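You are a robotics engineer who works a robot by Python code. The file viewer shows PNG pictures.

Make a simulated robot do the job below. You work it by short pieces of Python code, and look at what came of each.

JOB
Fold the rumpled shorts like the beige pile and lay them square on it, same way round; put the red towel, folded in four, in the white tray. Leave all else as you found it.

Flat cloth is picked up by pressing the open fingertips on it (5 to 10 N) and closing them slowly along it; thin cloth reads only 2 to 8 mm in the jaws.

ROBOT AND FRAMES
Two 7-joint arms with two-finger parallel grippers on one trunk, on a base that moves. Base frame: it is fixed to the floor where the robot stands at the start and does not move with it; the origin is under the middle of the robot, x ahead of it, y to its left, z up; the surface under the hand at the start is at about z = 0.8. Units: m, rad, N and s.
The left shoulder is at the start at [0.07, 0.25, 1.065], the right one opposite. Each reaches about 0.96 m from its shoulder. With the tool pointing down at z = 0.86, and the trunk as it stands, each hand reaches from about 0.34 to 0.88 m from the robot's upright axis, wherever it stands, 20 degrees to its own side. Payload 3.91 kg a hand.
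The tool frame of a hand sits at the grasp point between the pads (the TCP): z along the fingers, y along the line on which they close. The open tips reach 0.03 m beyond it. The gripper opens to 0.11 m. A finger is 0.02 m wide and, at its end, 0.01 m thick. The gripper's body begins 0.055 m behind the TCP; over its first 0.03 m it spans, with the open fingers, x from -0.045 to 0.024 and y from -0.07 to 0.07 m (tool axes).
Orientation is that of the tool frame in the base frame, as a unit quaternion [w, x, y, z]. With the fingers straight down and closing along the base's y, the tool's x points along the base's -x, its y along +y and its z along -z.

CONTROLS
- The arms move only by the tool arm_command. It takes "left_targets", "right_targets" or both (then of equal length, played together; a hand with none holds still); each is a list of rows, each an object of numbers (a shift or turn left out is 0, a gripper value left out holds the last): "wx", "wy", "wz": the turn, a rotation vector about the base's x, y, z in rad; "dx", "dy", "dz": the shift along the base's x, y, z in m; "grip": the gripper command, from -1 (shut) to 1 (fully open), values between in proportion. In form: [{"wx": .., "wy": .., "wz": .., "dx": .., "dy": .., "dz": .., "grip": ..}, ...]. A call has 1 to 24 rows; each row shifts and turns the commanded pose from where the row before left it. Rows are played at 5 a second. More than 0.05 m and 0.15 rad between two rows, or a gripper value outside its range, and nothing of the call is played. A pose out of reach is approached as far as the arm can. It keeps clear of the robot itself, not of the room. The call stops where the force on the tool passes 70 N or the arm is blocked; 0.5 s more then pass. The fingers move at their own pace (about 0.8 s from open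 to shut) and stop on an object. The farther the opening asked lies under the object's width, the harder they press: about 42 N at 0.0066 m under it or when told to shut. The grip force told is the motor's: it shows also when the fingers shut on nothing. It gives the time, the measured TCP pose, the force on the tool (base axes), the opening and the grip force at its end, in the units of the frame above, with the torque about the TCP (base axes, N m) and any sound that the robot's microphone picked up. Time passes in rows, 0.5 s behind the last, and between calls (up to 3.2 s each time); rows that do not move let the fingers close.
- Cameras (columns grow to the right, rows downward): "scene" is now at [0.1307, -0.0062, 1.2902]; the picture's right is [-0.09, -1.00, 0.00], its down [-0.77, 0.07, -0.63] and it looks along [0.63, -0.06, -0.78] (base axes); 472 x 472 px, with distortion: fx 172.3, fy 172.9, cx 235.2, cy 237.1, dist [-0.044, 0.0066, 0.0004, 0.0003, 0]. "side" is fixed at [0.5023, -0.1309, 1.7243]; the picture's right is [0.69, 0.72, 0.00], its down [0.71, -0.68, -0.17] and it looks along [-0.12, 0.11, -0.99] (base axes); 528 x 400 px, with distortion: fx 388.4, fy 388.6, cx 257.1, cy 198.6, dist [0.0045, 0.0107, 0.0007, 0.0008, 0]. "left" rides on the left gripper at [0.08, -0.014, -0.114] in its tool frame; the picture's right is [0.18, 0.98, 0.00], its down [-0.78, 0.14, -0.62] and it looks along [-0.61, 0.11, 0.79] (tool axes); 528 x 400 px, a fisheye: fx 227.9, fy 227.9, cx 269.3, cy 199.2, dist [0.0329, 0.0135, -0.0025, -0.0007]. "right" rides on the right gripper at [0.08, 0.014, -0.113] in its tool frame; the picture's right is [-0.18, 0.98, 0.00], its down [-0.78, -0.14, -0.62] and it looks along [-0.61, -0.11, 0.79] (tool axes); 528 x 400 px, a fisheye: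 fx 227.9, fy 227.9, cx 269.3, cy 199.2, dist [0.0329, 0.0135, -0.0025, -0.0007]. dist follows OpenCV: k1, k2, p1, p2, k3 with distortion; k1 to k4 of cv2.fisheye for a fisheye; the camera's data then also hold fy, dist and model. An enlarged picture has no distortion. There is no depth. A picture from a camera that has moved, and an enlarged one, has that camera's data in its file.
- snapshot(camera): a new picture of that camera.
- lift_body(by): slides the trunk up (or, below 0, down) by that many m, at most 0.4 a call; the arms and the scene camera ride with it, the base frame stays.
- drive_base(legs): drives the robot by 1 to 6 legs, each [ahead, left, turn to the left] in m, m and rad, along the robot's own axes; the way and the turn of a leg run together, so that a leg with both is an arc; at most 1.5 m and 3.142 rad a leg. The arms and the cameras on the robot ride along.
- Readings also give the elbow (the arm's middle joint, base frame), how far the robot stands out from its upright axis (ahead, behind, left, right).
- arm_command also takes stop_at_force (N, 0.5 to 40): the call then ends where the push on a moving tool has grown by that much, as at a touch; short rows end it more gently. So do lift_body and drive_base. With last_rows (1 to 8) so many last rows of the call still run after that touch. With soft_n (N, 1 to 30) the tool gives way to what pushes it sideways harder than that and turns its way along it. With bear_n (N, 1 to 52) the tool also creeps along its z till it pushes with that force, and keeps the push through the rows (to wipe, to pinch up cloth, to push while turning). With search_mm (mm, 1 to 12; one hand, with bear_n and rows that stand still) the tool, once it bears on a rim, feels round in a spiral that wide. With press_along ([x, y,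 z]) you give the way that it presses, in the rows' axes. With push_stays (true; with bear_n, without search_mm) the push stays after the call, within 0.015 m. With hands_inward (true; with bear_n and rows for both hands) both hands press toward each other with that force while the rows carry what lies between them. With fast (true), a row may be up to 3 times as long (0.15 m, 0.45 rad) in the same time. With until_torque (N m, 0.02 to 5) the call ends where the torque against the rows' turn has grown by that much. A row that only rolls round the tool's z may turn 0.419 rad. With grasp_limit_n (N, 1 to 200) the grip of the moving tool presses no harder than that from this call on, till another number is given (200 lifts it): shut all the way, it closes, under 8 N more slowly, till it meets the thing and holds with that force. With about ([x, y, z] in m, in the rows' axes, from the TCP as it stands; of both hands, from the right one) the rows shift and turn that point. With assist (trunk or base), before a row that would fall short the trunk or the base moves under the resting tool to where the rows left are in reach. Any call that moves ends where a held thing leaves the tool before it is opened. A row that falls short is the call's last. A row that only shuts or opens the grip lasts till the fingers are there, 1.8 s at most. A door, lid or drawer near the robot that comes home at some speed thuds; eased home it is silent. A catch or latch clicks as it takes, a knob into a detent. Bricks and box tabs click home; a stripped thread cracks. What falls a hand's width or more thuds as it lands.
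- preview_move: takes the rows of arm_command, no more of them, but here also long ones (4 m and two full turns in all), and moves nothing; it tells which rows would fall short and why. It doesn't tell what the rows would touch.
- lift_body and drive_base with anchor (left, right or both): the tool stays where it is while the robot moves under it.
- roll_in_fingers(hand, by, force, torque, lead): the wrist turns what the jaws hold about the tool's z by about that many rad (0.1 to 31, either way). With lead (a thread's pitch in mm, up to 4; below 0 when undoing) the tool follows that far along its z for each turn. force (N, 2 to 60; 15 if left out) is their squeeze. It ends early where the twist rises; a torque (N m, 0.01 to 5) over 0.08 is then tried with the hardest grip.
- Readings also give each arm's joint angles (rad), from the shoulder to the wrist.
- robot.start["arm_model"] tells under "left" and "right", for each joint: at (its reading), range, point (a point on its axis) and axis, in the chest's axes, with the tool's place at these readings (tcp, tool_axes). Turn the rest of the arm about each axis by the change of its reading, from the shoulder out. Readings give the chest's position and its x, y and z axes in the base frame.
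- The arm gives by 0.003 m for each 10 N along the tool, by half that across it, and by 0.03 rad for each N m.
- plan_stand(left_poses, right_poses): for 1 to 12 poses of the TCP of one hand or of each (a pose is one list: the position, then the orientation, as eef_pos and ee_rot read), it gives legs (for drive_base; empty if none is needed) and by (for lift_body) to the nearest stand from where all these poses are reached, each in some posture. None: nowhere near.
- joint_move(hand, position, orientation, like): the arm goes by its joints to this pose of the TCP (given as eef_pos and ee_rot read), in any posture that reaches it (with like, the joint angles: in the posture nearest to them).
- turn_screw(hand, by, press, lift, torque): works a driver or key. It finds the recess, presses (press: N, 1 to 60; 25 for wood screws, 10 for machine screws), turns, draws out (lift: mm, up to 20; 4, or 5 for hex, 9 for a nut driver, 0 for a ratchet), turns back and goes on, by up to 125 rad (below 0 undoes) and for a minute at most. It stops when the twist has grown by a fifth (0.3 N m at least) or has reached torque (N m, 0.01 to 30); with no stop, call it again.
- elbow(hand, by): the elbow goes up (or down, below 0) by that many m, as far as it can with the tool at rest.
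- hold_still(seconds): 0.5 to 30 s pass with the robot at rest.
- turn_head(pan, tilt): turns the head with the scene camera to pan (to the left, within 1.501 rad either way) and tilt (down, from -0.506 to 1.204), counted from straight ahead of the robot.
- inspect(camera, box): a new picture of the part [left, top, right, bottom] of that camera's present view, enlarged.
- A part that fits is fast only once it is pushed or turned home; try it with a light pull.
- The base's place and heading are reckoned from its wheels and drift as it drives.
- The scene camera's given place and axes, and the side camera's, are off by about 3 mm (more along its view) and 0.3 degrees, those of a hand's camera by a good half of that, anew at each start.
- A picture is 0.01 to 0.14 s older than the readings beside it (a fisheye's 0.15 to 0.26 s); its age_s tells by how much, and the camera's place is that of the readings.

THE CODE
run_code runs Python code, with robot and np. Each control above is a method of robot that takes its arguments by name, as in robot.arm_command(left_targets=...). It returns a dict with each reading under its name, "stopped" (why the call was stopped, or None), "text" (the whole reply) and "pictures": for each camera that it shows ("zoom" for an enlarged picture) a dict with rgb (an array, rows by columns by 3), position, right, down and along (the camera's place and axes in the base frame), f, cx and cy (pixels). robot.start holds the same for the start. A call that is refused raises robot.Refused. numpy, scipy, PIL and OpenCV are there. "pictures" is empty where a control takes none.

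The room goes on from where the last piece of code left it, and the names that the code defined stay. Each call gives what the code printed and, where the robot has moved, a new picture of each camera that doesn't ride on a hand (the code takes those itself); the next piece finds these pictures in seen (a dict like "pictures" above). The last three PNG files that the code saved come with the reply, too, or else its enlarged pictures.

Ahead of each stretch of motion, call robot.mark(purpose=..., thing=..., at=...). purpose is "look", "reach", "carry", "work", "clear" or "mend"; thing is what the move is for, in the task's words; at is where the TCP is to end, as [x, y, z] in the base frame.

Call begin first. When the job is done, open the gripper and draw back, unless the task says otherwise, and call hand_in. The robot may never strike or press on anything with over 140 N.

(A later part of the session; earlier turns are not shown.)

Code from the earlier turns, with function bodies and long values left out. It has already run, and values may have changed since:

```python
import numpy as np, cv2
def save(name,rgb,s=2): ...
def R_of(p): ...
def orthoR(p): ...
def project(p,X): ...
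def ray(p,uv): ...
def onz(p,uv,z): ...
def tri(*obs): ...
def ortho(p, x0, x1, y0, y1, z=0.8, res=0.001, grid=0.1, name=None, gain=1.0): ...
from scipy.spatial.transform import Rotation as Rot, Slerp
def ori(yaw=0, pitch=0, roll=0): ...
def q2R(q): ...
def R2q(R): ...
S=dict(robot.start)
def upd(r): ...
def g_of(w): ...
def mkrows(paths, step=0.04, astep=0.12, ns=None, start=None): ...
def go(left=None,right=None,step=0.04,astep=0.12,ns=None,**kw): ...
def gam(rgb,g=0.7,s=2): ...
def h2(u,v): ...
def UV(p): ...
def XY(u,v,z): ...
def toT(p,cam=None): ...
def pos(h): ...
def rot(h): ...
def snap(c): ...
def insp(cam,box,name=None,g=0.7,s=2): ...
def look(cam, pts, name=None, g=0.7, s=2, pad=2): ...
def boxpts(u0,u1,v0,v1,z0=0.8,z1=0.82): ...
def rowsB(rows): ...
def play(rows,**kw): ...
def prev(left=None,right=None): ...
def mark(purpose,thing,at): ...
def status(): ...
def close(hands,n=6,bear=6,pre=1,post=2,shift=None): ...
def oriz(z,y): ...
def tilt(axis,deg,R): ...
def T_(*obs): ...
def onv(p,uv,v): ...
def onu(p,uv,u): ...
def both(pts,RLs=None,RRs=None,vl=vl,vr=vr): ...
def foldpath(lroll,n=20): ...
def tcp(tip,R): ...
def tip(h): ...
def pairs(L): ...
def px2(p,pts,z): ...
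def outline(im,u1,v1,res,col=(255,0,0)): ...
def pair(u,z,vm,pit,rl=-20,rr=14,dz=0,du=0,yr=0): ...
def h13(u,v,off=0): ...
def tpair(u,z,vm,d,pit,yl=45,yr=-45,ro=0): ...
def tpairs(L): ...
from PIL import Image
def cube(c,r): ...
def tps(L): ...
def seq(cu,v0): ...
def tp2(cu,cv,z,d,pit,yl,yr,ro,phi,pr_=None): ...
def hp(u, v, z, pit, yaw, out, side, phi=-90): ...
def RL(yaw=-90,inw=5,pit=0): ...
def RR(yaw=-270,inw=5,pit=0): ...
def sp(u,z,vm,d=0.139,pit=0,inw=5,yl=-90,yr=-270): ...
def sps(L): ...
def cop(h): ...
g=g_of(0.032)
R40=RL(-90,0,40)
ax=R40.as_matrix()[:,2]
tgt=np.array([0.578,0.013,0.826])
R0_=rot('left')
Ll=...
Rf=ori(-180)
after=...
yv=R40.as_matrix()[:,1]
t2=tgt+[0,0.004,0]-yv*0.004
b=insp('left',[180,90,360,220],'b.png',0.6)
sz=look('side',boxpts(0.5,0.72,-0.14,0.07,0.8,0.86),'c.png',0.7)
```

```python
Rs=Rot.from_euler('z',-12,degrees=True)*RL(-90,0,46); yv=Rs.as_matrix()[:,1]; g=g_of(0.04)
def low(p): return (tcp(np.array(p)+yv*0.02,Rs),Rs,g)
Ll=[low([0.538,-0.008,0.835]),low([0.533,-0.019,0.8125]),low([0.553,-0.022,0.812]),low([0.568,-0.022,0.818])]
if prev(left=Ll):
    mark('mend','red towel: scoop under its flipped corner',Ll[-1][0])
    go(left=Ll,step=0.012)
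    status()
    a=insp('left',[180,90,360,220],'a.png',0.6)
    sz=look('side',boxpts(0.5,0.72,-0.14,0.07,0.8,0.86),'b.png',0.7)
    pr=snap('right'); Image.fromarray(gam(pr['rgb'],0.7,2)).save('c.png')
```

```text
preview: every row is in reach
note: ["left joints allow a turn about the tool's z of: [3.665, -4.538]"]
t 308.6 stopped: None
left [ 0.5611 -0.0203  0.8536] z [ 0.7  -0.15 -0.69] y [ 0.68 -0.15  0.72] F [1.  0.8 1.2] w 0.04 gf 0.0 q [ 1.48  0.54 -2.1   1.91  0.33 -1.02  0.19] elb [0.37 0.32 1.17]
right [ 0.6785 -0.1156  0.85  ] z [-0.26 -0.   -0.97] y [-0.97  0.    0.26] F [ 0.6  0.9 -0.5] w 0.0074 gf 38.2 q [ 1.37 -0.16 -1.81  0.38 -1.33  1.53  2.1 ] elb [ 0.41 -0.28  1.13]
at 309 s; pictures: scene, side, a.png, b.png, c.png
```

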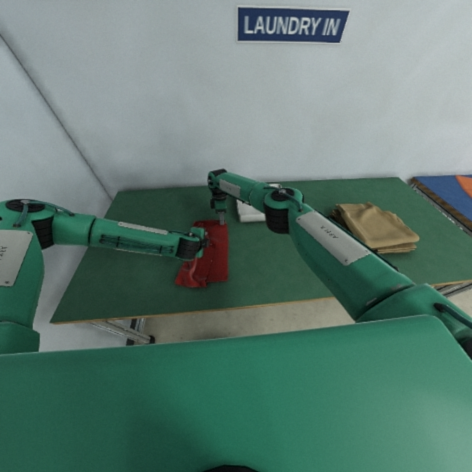

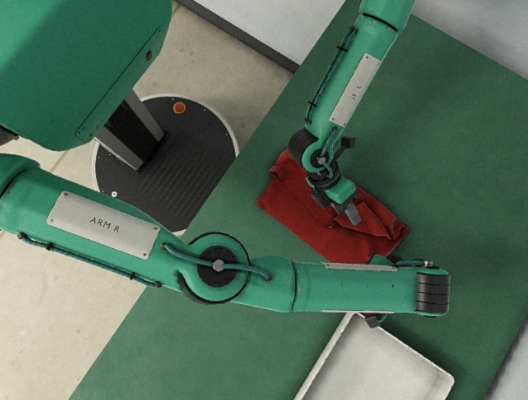

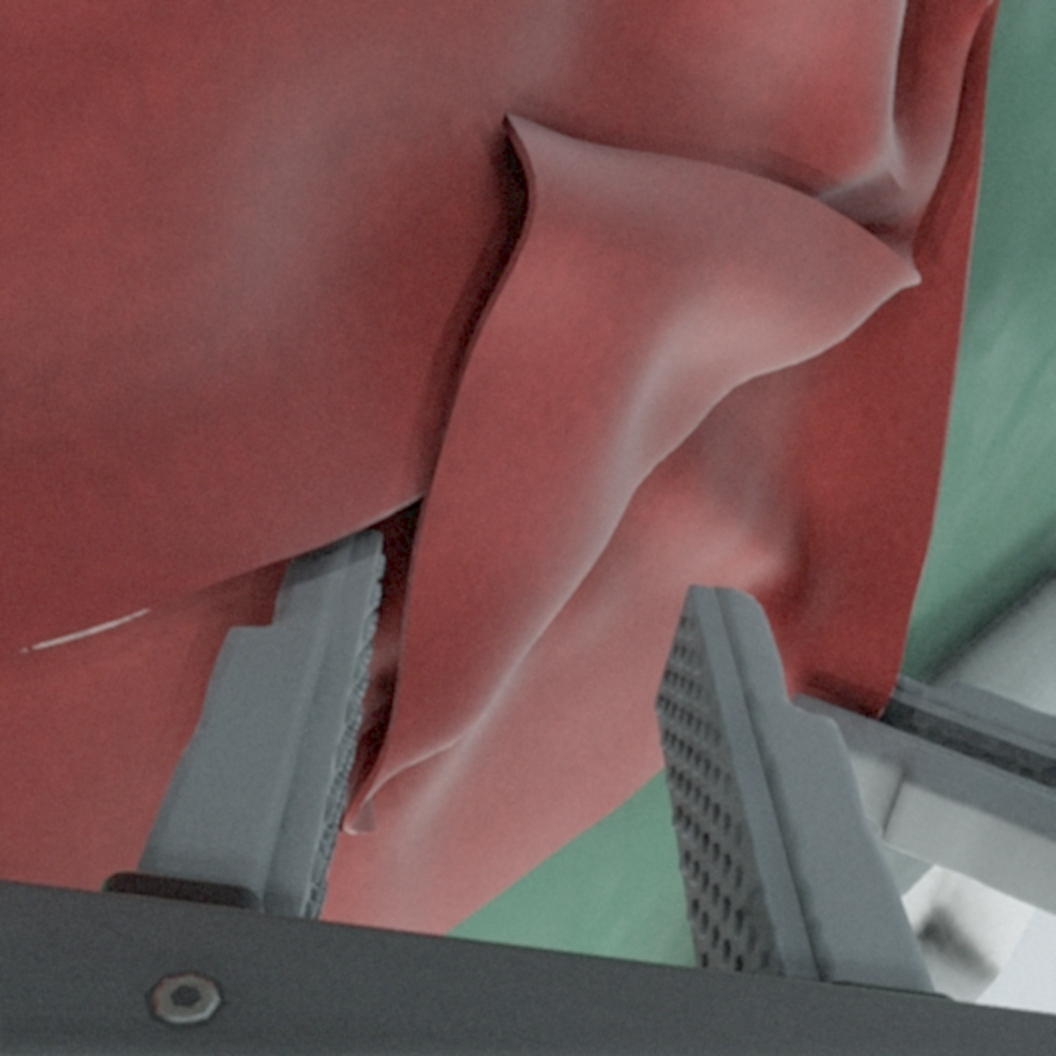

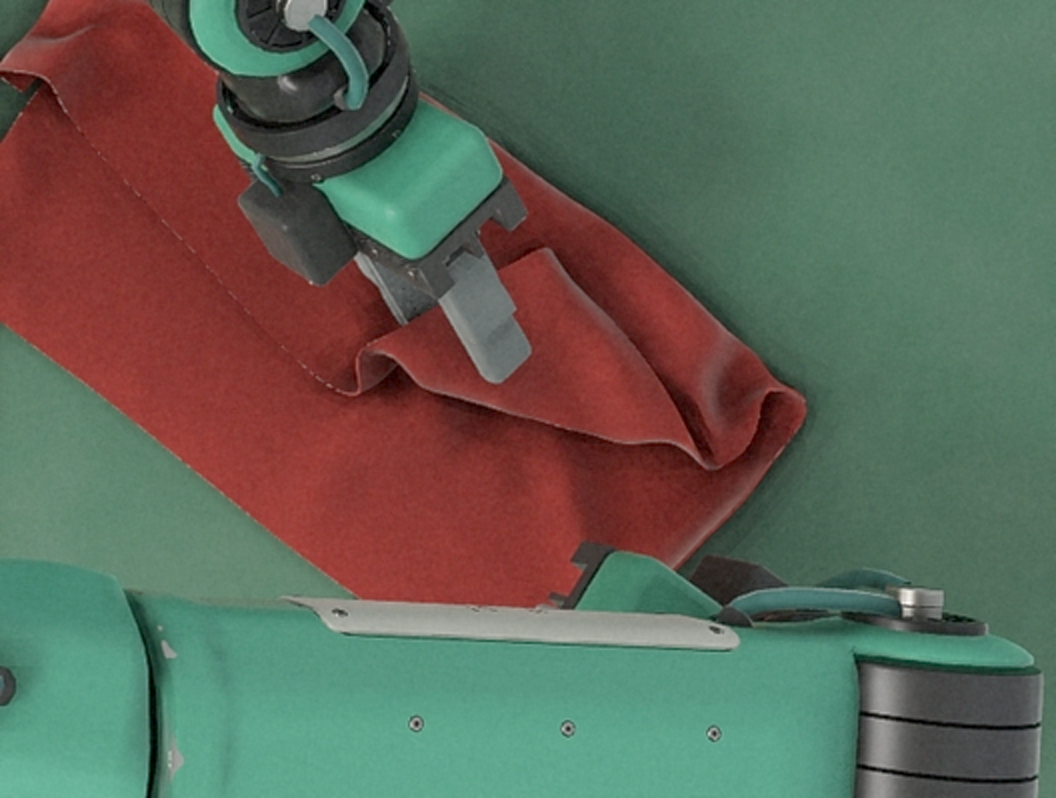

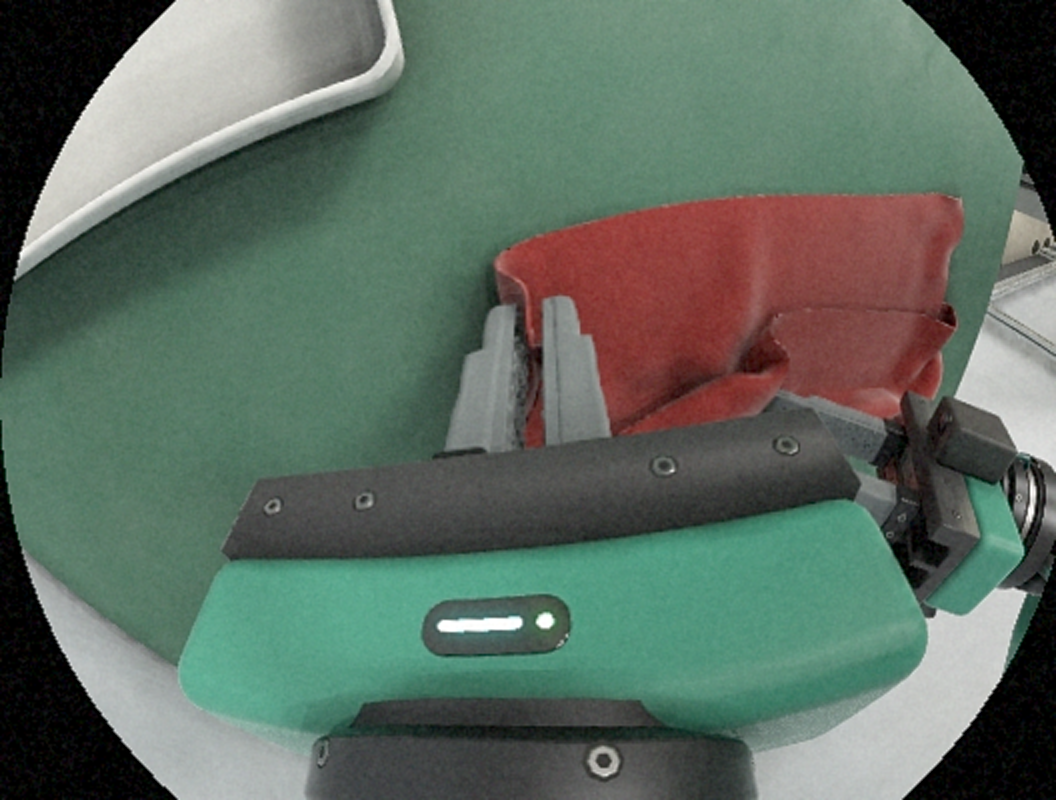

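```python
Ll=[low([0.566,-0.029,0.818]),low([0.590,-0.033,0.8195])]
go(left=Ll,step=0.013)
status()
a=insp('left',[180,90,360,220],'a.png',0.6)
sz=look('side',boxpts(0.5,0.72,-0.14,0.07,0.8,0.86),'b.png',0.7)
c=insp('right',[300,130,460,250],'c.png',0.7)
```

```text
note: ["left joints allow a turn about the tool's z of: [3.665, -4.538]"]
t 309.7 stopped: None
left [ 0.5825 -0.0318  0.8556] z [ 0.7  -0.15 -0.69] y [ 0.68 -0.15  0.72] F [1.1 0.9 1.1] w 0.04 gf 0.0 q [ 1.49  0.5  -2.09  1.85  0.37 -0.99  0.18] elb [0.38 0.31 1.18]
right [ 0.6785 -0.1155  0.85  ] z [-0.26 -0.   -0.97] y [-0.97  0.    0.26] F [ 0.6  0.9 -0.7] w 0.0074 gf 38.2 q [ 1.37 -0.15 -1.81  0.39 -1.33  1.53  2.1 ] elb [ 0.41 -0.28  1.13]
at 310 s; pictures: scene, side, a.png, b.png, c.png
```

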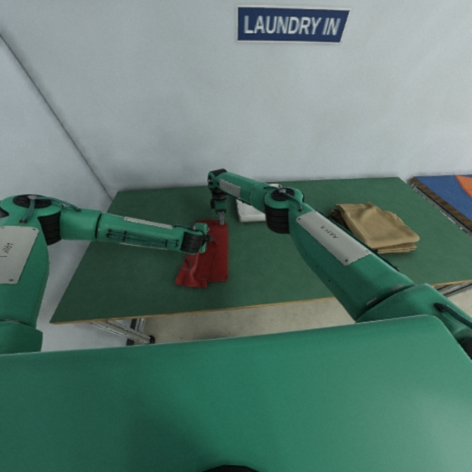

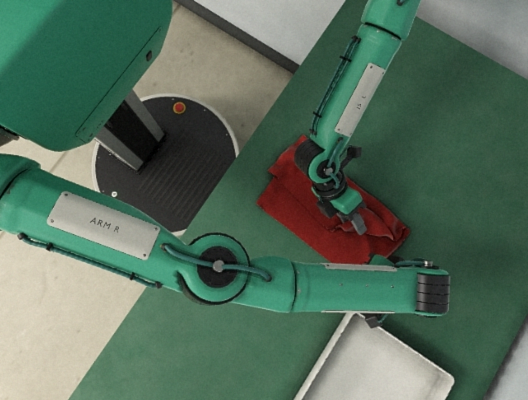

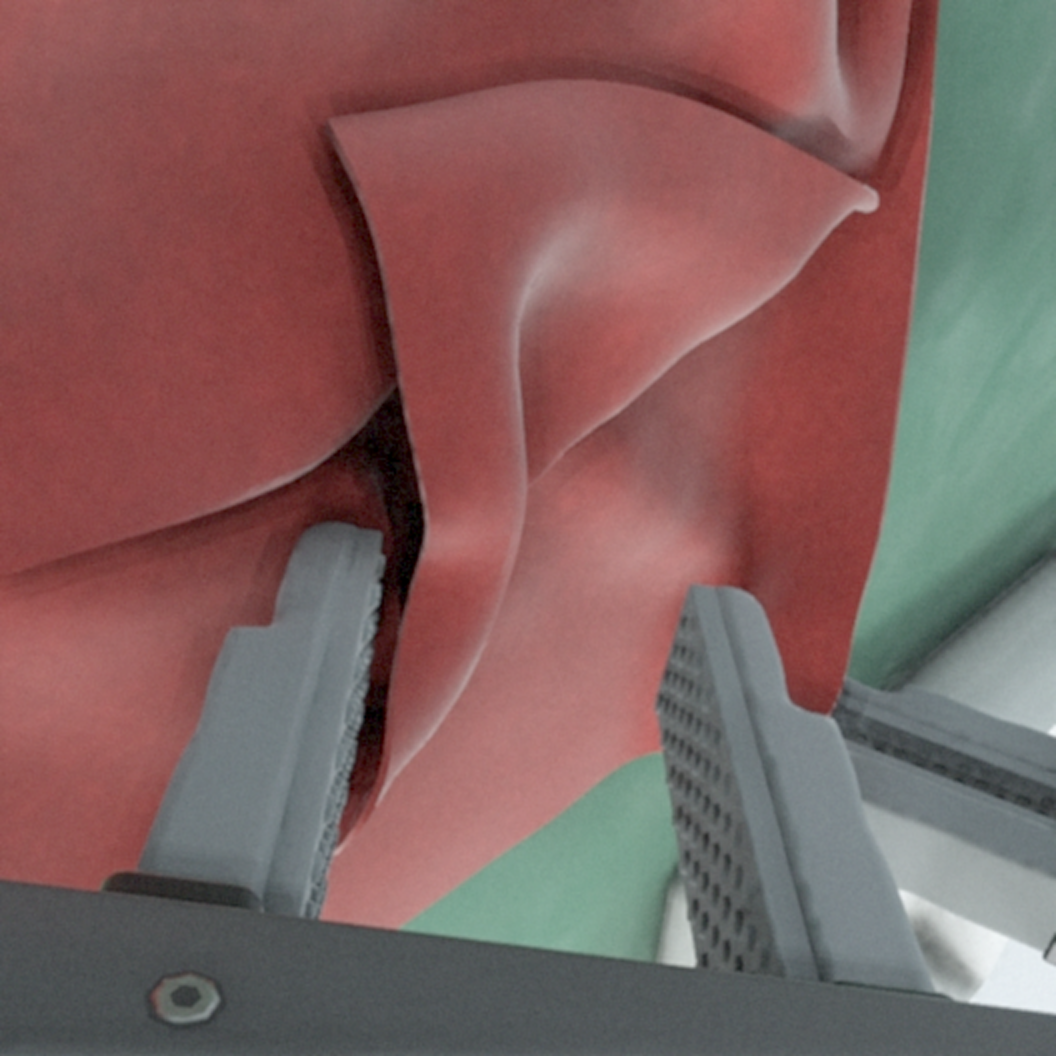

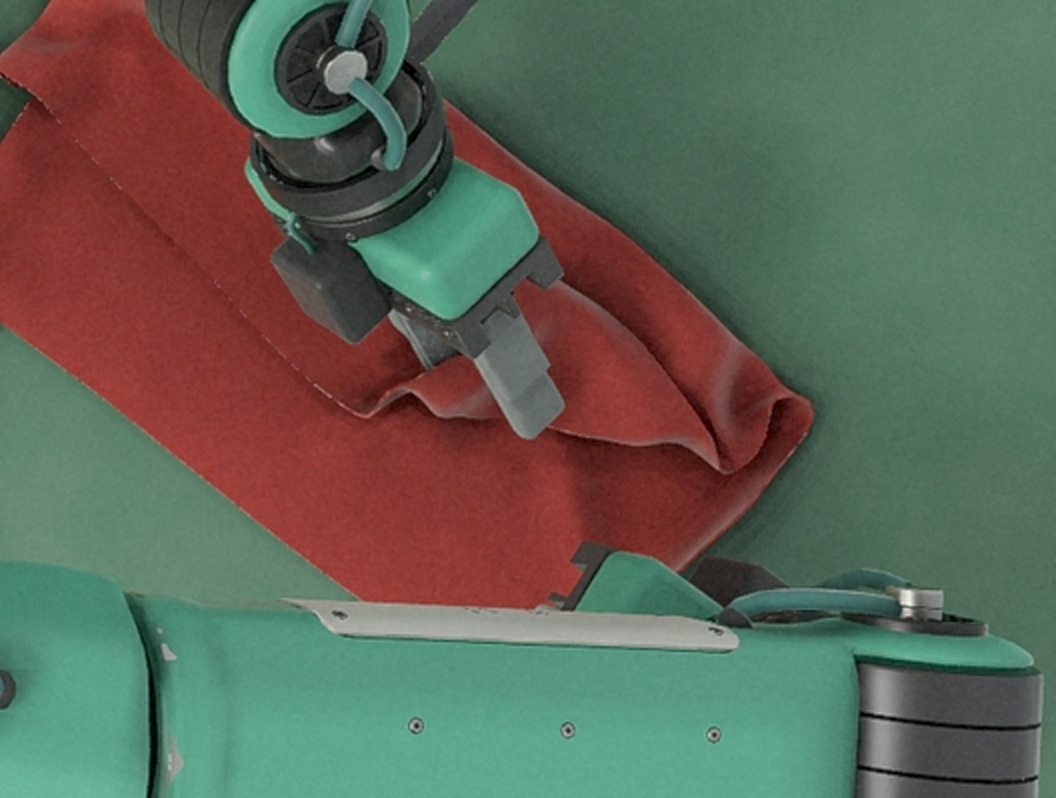

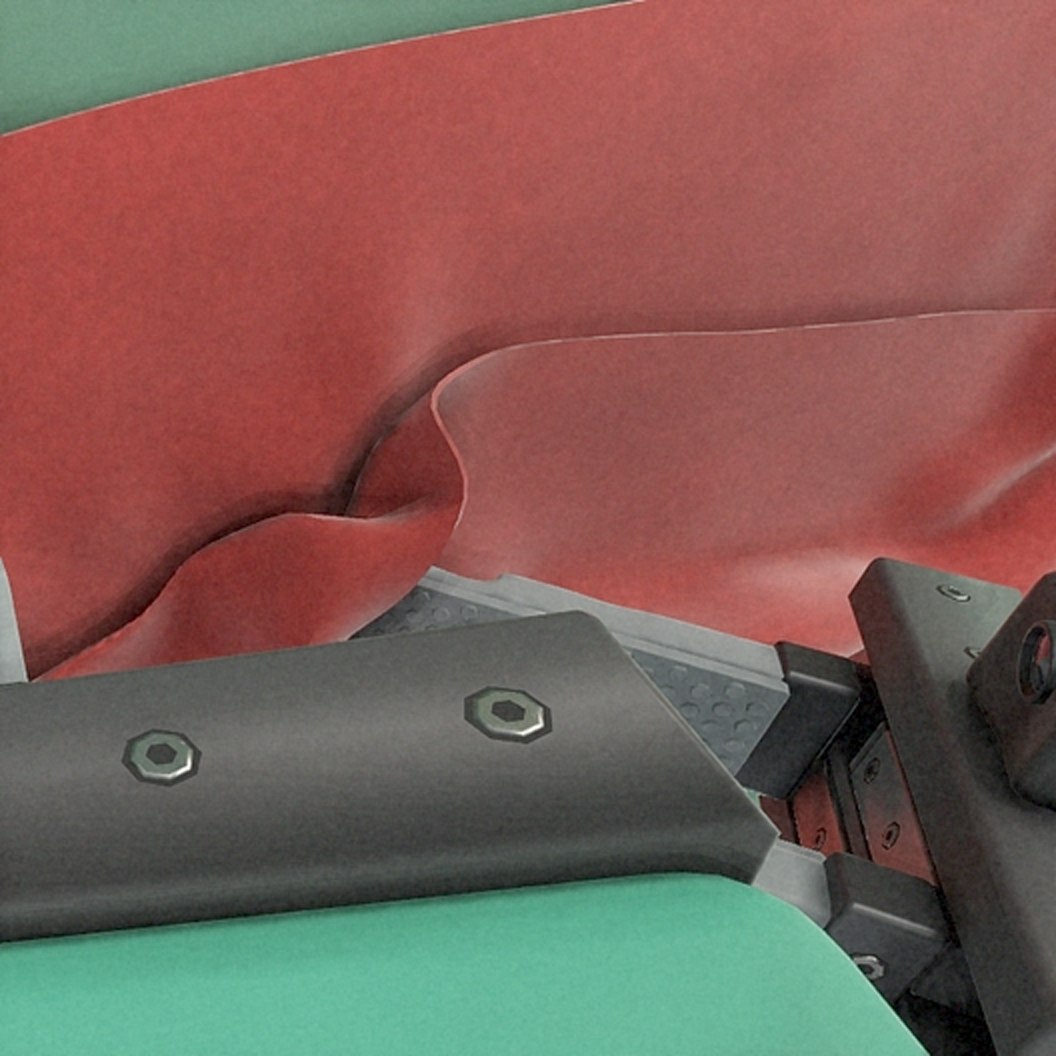

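```python
Rr0=rot('right')
Lr=[(pos('right')+[0.004,0,0.0],Rr0,g_of(0.02)),(pos('right')+[0.016,-0.003,0.025],Rr0,g_of(0.03)),(tcp([0.62,-0.16,0.895],RR(-270,0,-5)),RR(-270,0,-5),g_of(0.036)),(tcp([0.44,-0.16,0.89],RR(-268,3,0)),RR(-268,3,0),g_of(0.036))]
def low2(p,pit,op=0.04):
    R=Rot.from_euler('z',-12,degrees=True)*RL(-90,0,pit); y=R.as_matrix()[:,1]
    return (tcp(np.array(p)+y*op/2,R),R,g_of(op))
h_=low2([0.590,-0.033,0.8195],46)
Ll=[h_,h_,h_,low2([0.588,-0.030,0.814],12)]
if prev(left=Ll,right=Lr):
    mark('mend','red towel: grip the arch of its flipped corner',Ll[-1][0])
    go(left=Ll,right=Lr,step=0.04,astep=0.12)
    status()
    a=insp('left',[180,90,360,220],'a.png',0.6)
    sz=look('side',boxpts(0.33,0.72,-0.16,0.1,0.8,0.86),'b.png',0.7)
    hz=look('scene',boxpts(0.33,0.72,-0.16,0.1,0.8,0.86),'c.png',0.6)
```

```text
preview: right hand would fall short: row 3 (row 3: joint 4 at its end (1 is at the shoulder); short by 0.094 m and 0.175 rad; another posture of the arm reaches the last pose; with assist the robot looks for a place from which the rows are in reach)
at 310 s; pictures: scene, side
```

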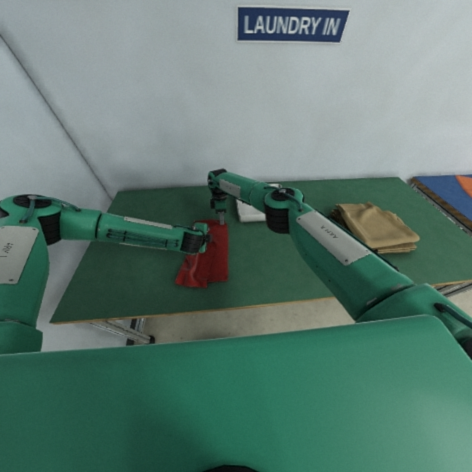

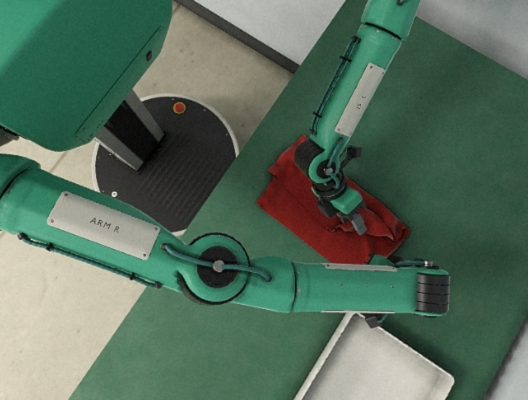

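```python
t0=tip('right')
Lr=[(tcp(t0+[0.002,0,0],RR(-270,0,-12)),RR(-270,0,-12),g_of(0.02)),(tcp(t0+[0.014,-0.003,0.028],RR(-270,0,-4)),RR(-270,0,-4),g_of(0.03)),(tcp([0.62,-0.16,0.895],RR(-270,0,0)),RR(-270,0,0),g_of(0.036)),(tcp([0.44,-0.16,0.89],RR(-268,3,0)),RR(-268,3,0),g_of(0.036))]
if prev(left=Ll,right=Lr):
    mark('mend','red towel: grip the arch of its flipped corner',Ll[-1][0])
    go(left=Ll,right=Lr,step=0.04,astep=0.12)
    status()
    a=insp('left',[180,90,360,220],'a.png',0.6)
    sz=look('side',boxpts(0.33,0.72,-0.16,0.1,0.8,0.86),'b.png',0.7)
    hz=look('scene',boxpts(0.33,0.72,-0.16,0.1,0.8,0.86),'c.png',0.6)
```

```text
preview: every row is in reach
note: ["left joints allow a turn about the tool's z of: [2.443, -3.665]", "right joints allow a turn about the tool's z of: [0.0, -5.934]"]
t 313.1 stopped: None
left [ 0.6015 -0.0327  0.8465] z [ 0.21 -0.04 -0.98] y [ 0.96 -0.2   0.21] F [1.1 0.6 0.6] w 0.04 gf 0.1 q [ 1.61  0.36 -2.11  1.52  1.42 -0.93 -0.52] elb [0.41 0.26 1.22]
right [ 0.4382 -0.1632  0.9206] z [ 0.    0.05 -1.  ] y [-1.   -0.04 -0.  ] F [ 0.1  1.1 -0.6] w 0.0364 gf 0.0 q [ 1.47  0.49 -1.73  1.96 -1.74  1.36  3.01] elb [ 0.38 -0.54  1.17]
at 313 s; pictures: scene, side, a.png, b.png, c.png
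```

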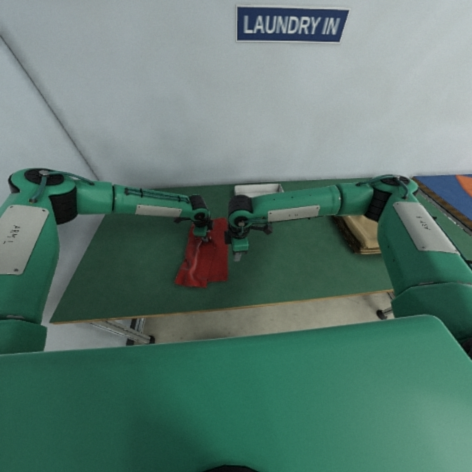

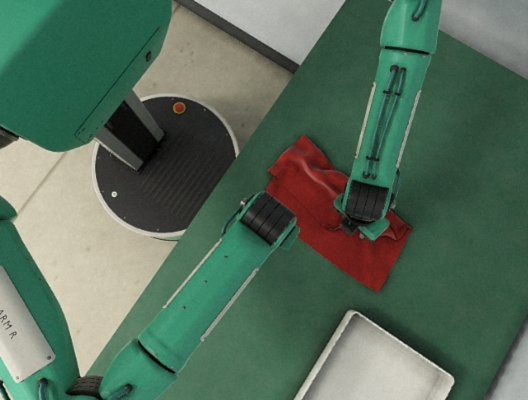

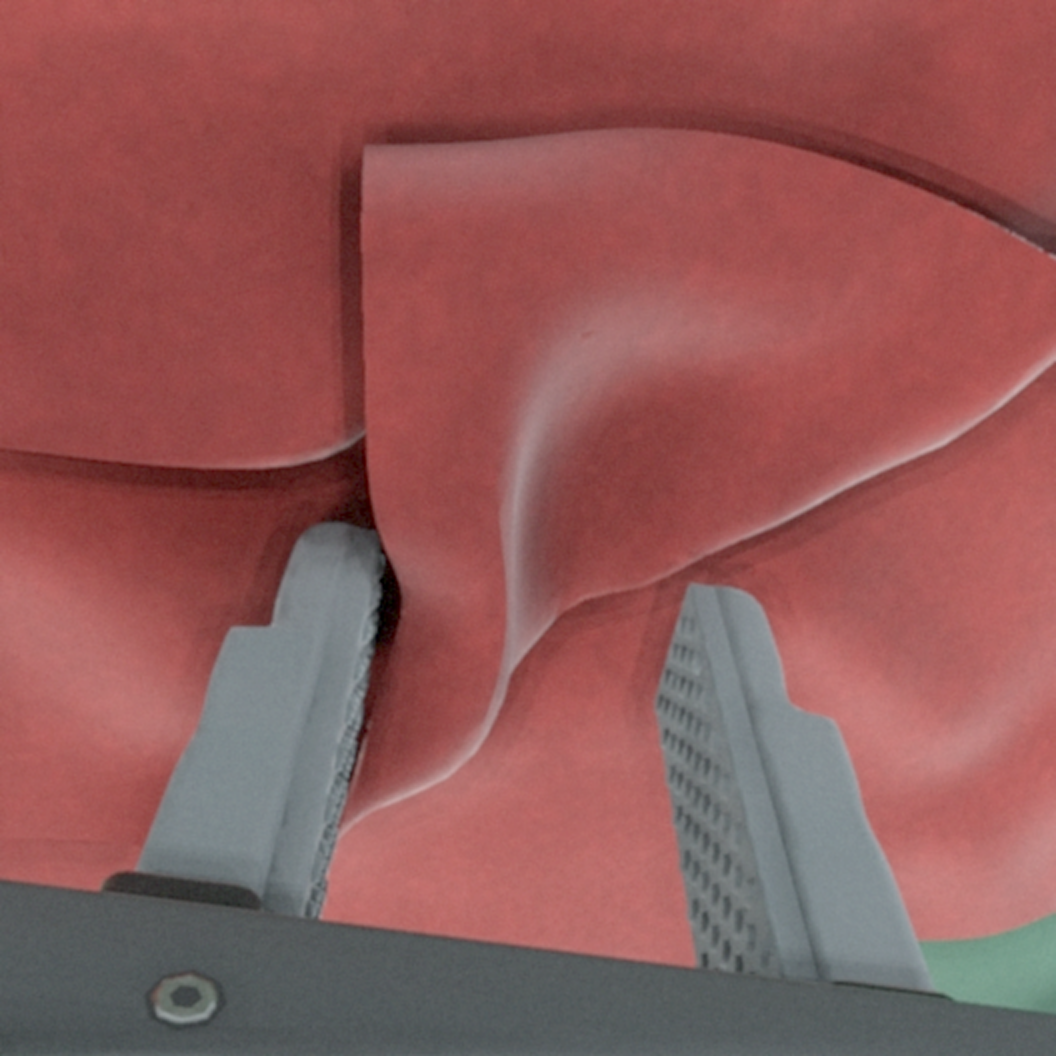

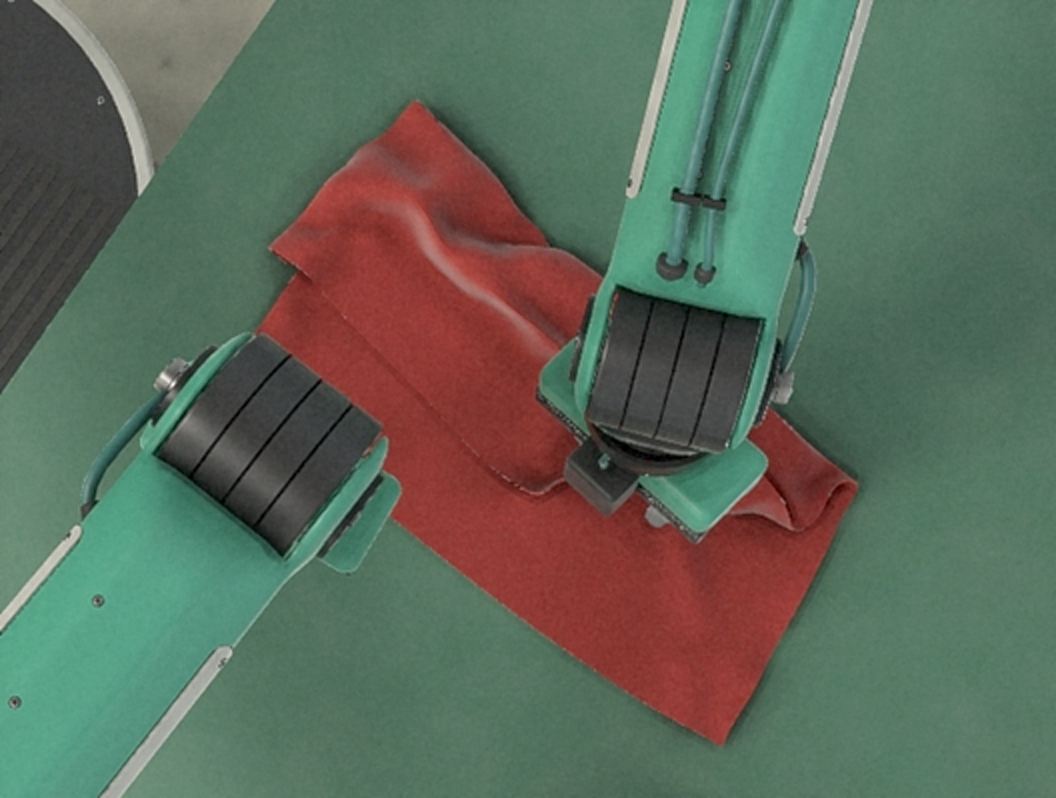

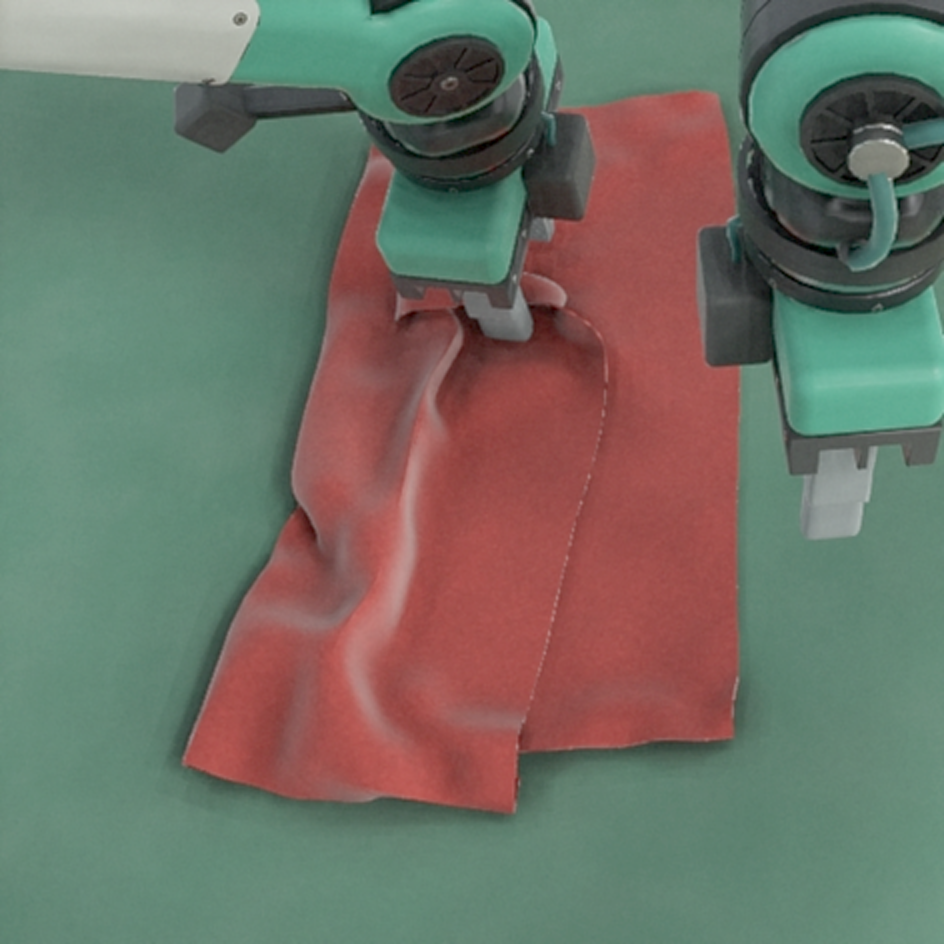

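```python
yv=rot('left').as_matrix()[:,1]
close(['left'],n=5,bear=0,pre=0,post=2,shift={'left':-0.011*np.array([yv[0],yv[1],0])+[0,0,-0.005]})
status()
a=insp('left',[180,90,360,220],'a.png',0.6)
if S['left_grip_width']>0.0008:
    go(left=[(pos('left')+[0.008,-0.005,0.04],None,None)],step=0.02)
    status()
    b=insp('left',[150,40,400,220],'b.png',0.6)
    hz=look('scene',boxpts(0.5,0.72,-0.16,0.08,0.8,0.88),'c.png',0.6)
```

```text
note: ["left joints allow a turn about the tool's z of: [2.443, -3.665]"]
t 314.6 stopped: None
left [ 0.5919 -0.031   0.8415] z [ 0.21 -0.04 -0.98] y [ 0.96 -0.2   0.21] F [1.3 0.6 1.1] w 0.008 gf 30.5 q [ 1.61  0.37 -2.12  1.55  1.4  -0.92 -0.49] elb [0.4  0.26 1.22]
right [ 0.4382 -0.1631  0.9206] z [ 0.    0.05 -1.  ] y [-1.   -0.04 -0.  ] F [ 0.5  1.1 -0.7] w 0.0364 gf 0.0 q [ 1.47  0.49 -1.73  1.96 -1.74  1.36  3.01] elb [ 0.38 -0.54  1.17]
note: ["left joints allow a turn about the tool's z of: [2.443, -3.491]"]
t 315.6 stopped: None
left [ 0.5992 -0.0353  0.8817] z [ 0.2  -0.04 -0.98] y [ 0.96 -0.2   0.21] F [1.3 1.1 0.7] w 0.008 gf 29.8 q [ 1.67  0.37 -2.09  1.56  1.47 -0.97 -0.52] elb [0.4  0.26 1.24]
right [ 0.4381 -0.1632  0.9207] z [ 0.    0.05 -1.  ] y [-1.   -0.04 -0.  ] F [ 0.3  1.1 -0.9] w 0.0364 gf 0.1 q [ 1.46  0.49 -1.73  1.96 -1.74  1.36  3.01] elb [ 0.38 -0.54  1.17]
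at 316 s; pictures: scene, side, a.png, b.png, c.png
```

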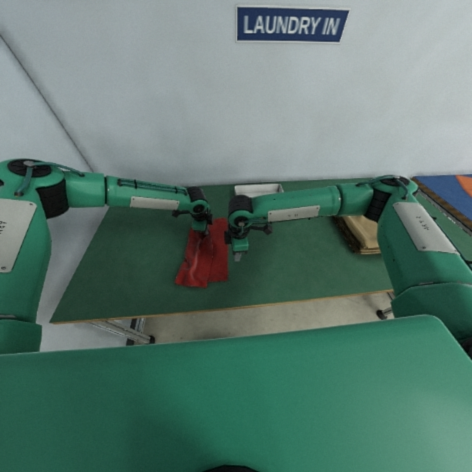

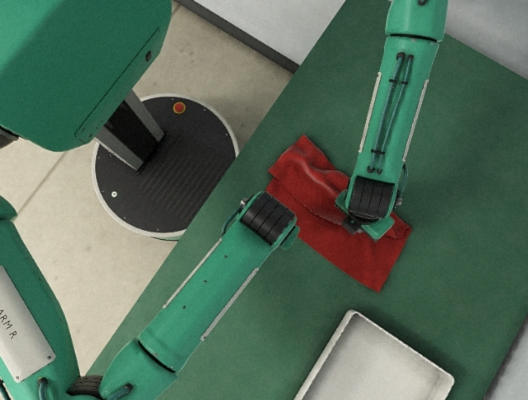

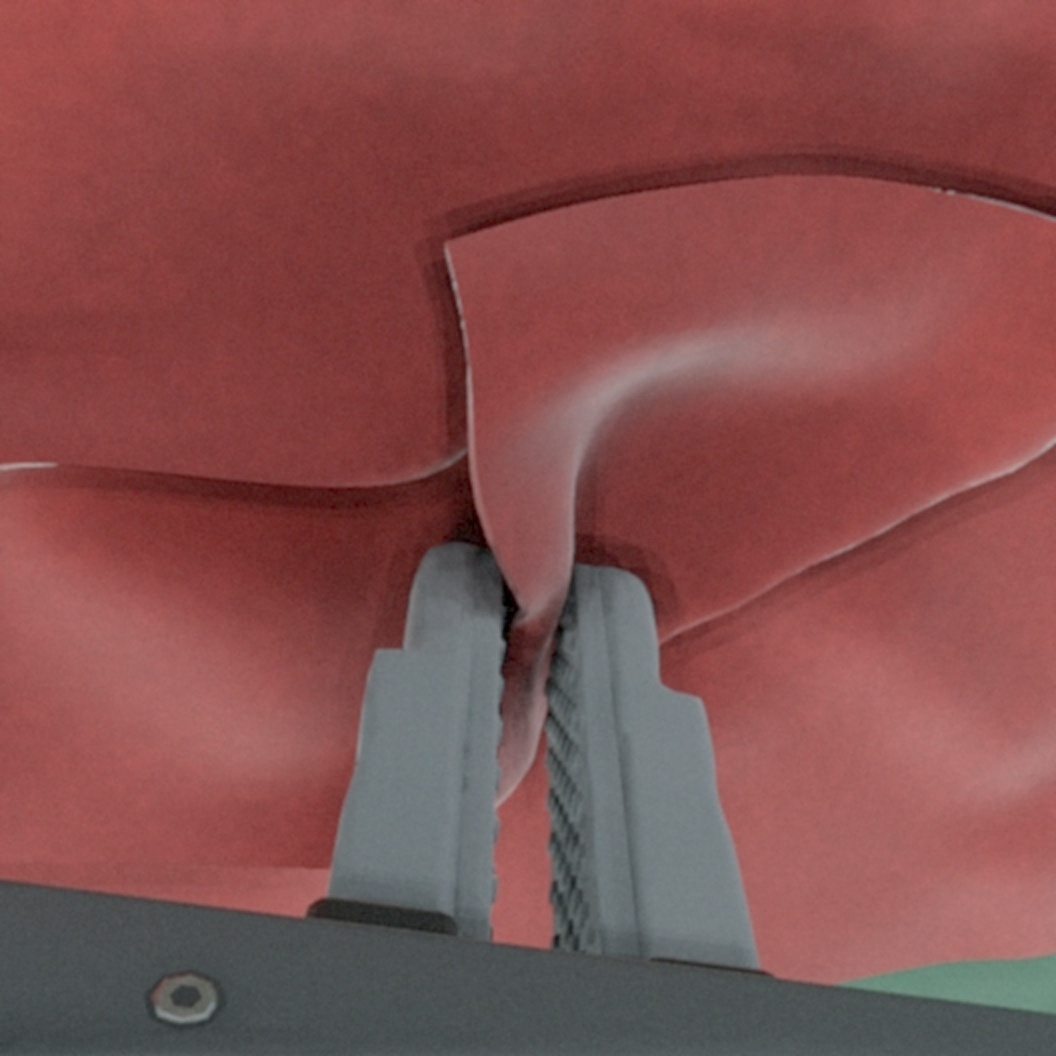

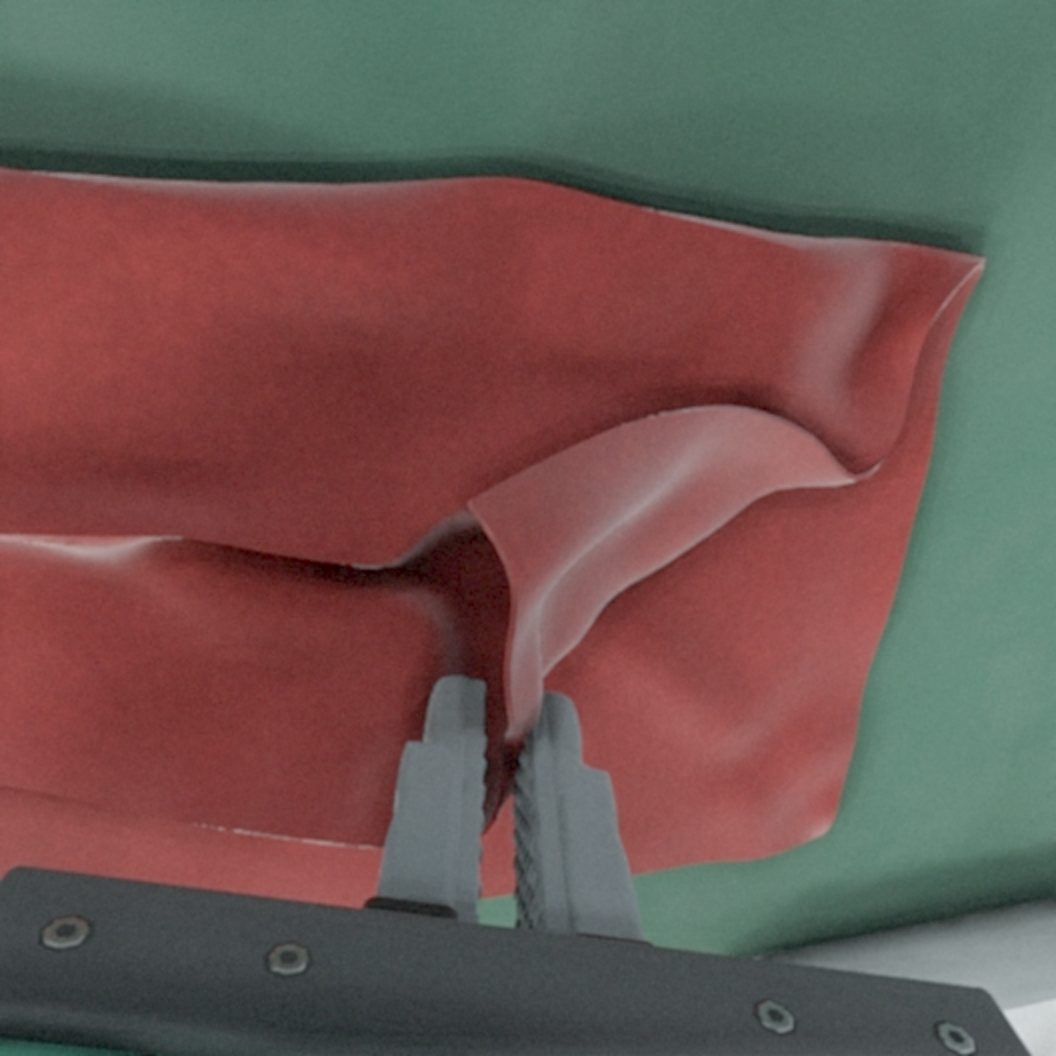

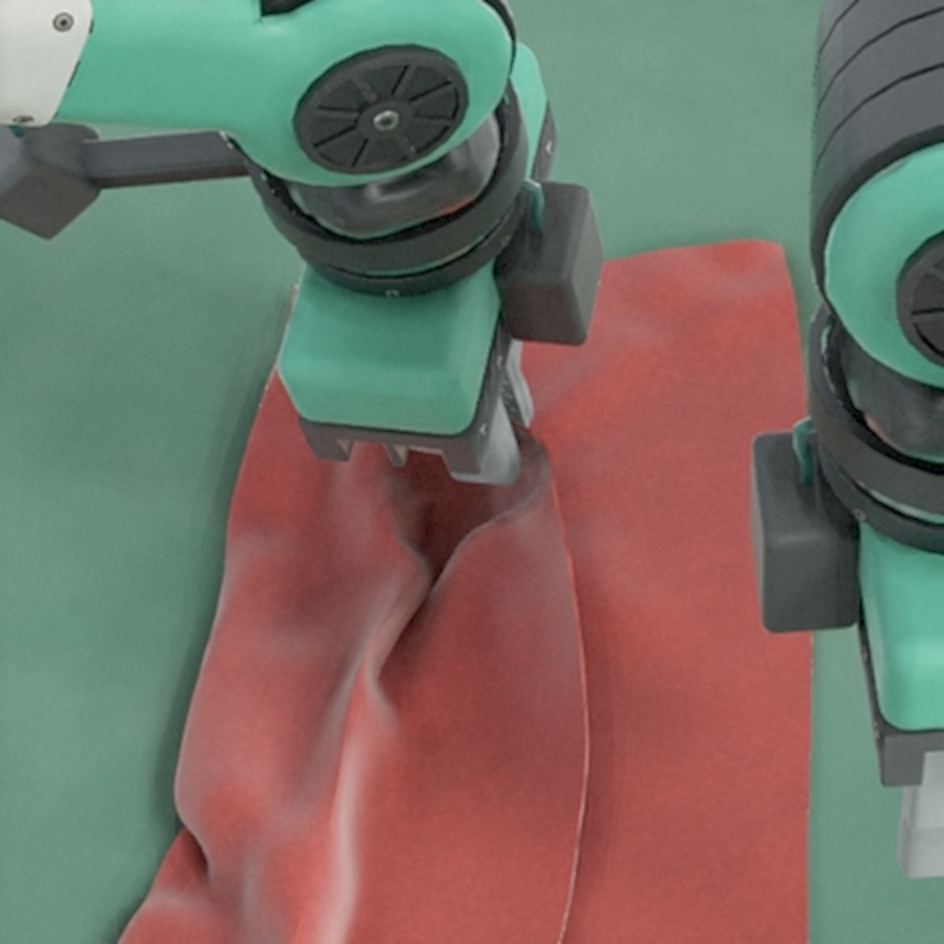

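```python
hz=look('scene',boxpts(0.33,0.45,-0.14,0.1,0.8,0.82),None)
o=ortho(hz,0.32,0.46,-0.14,0.10,z=0.802,res=0.00025,grid=0.02)
sz=look('side',boxpts(0.33,0.45,-0.14,0.1,0.8,0.82),None)
o2=ortho(sz,0.32,0.46,-0.14,0.10,z=0.802,res=0.00025,grid=0.02)
Image.fromarray(gam(np.vstack([o,o2]),0.65,1)).save('a.png')
```

```text
at 316 s; pictures: a.png
```

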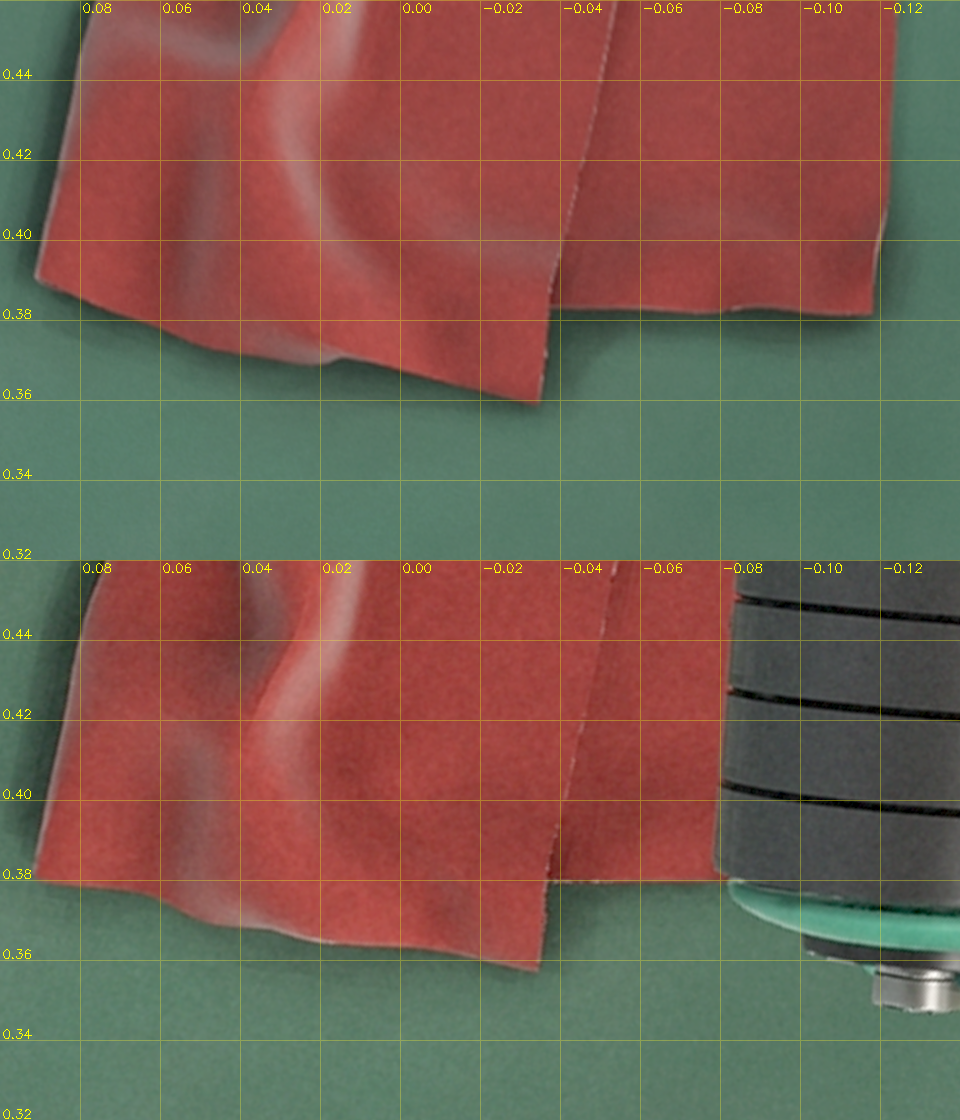

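```python
g=g_of(0.034); b_=RR(-266,0,1.8)
Lr=[(tcp([0.385,-0.07,0.86],b_),b_,g),(tcp([0.365,-0.03,0.825],b_),b_,g),(tcp([0.364,-0.028,0.806],b_),b_,g)]
if prev(right=Lr):
    mark('mend','red towel: near corner of its top layer',Lr[-1][0])
    go(right=Lr,step=0.03)
    a=insp('right',[180,100,340,210],'a.png',0.7)
    close(['right'],n=7,bear=8,pre=5,post=3,shift={'right':[0.012,0,0]})
    status()
    b=insp('right',[180,100,340,210],'b.png',0.7)
```

```text
preview: every row is in reach
note: ["right joints allow a turn about the tool's z of: [0.175, -6.283]"]
note: ["right joints allow a turn about the tool's z of: [0.349, -6.283]"]
t 320.8 stopped: None
left [ 0.5991 -0.035   0.8818] z [ 0.21 -0.04 -0.98] y [ 0.96 -0.2   0.21] F [1.1 0.9 0.8] w 0.008 gf 29.5 q [ 1.66  0.37 -2.09  1.56  1.47 -0.97 -0.53] elb [0.4  0.26 1.24]
right [ 0.3753 -0.0271  0.8287] z [ 0.03  0.   -1.  ] y [-1.   -0.07 -0.03] F [-1.6  0.5  8.4] w 0.0036 gf 8.4 q [ 0.82  0.11 -1.33  1.77 -2.33  1.8   2.98] elb [ 0.32 -0.39  0.95]
at 321 s; pictures: scene, side, a.png, b.png
```

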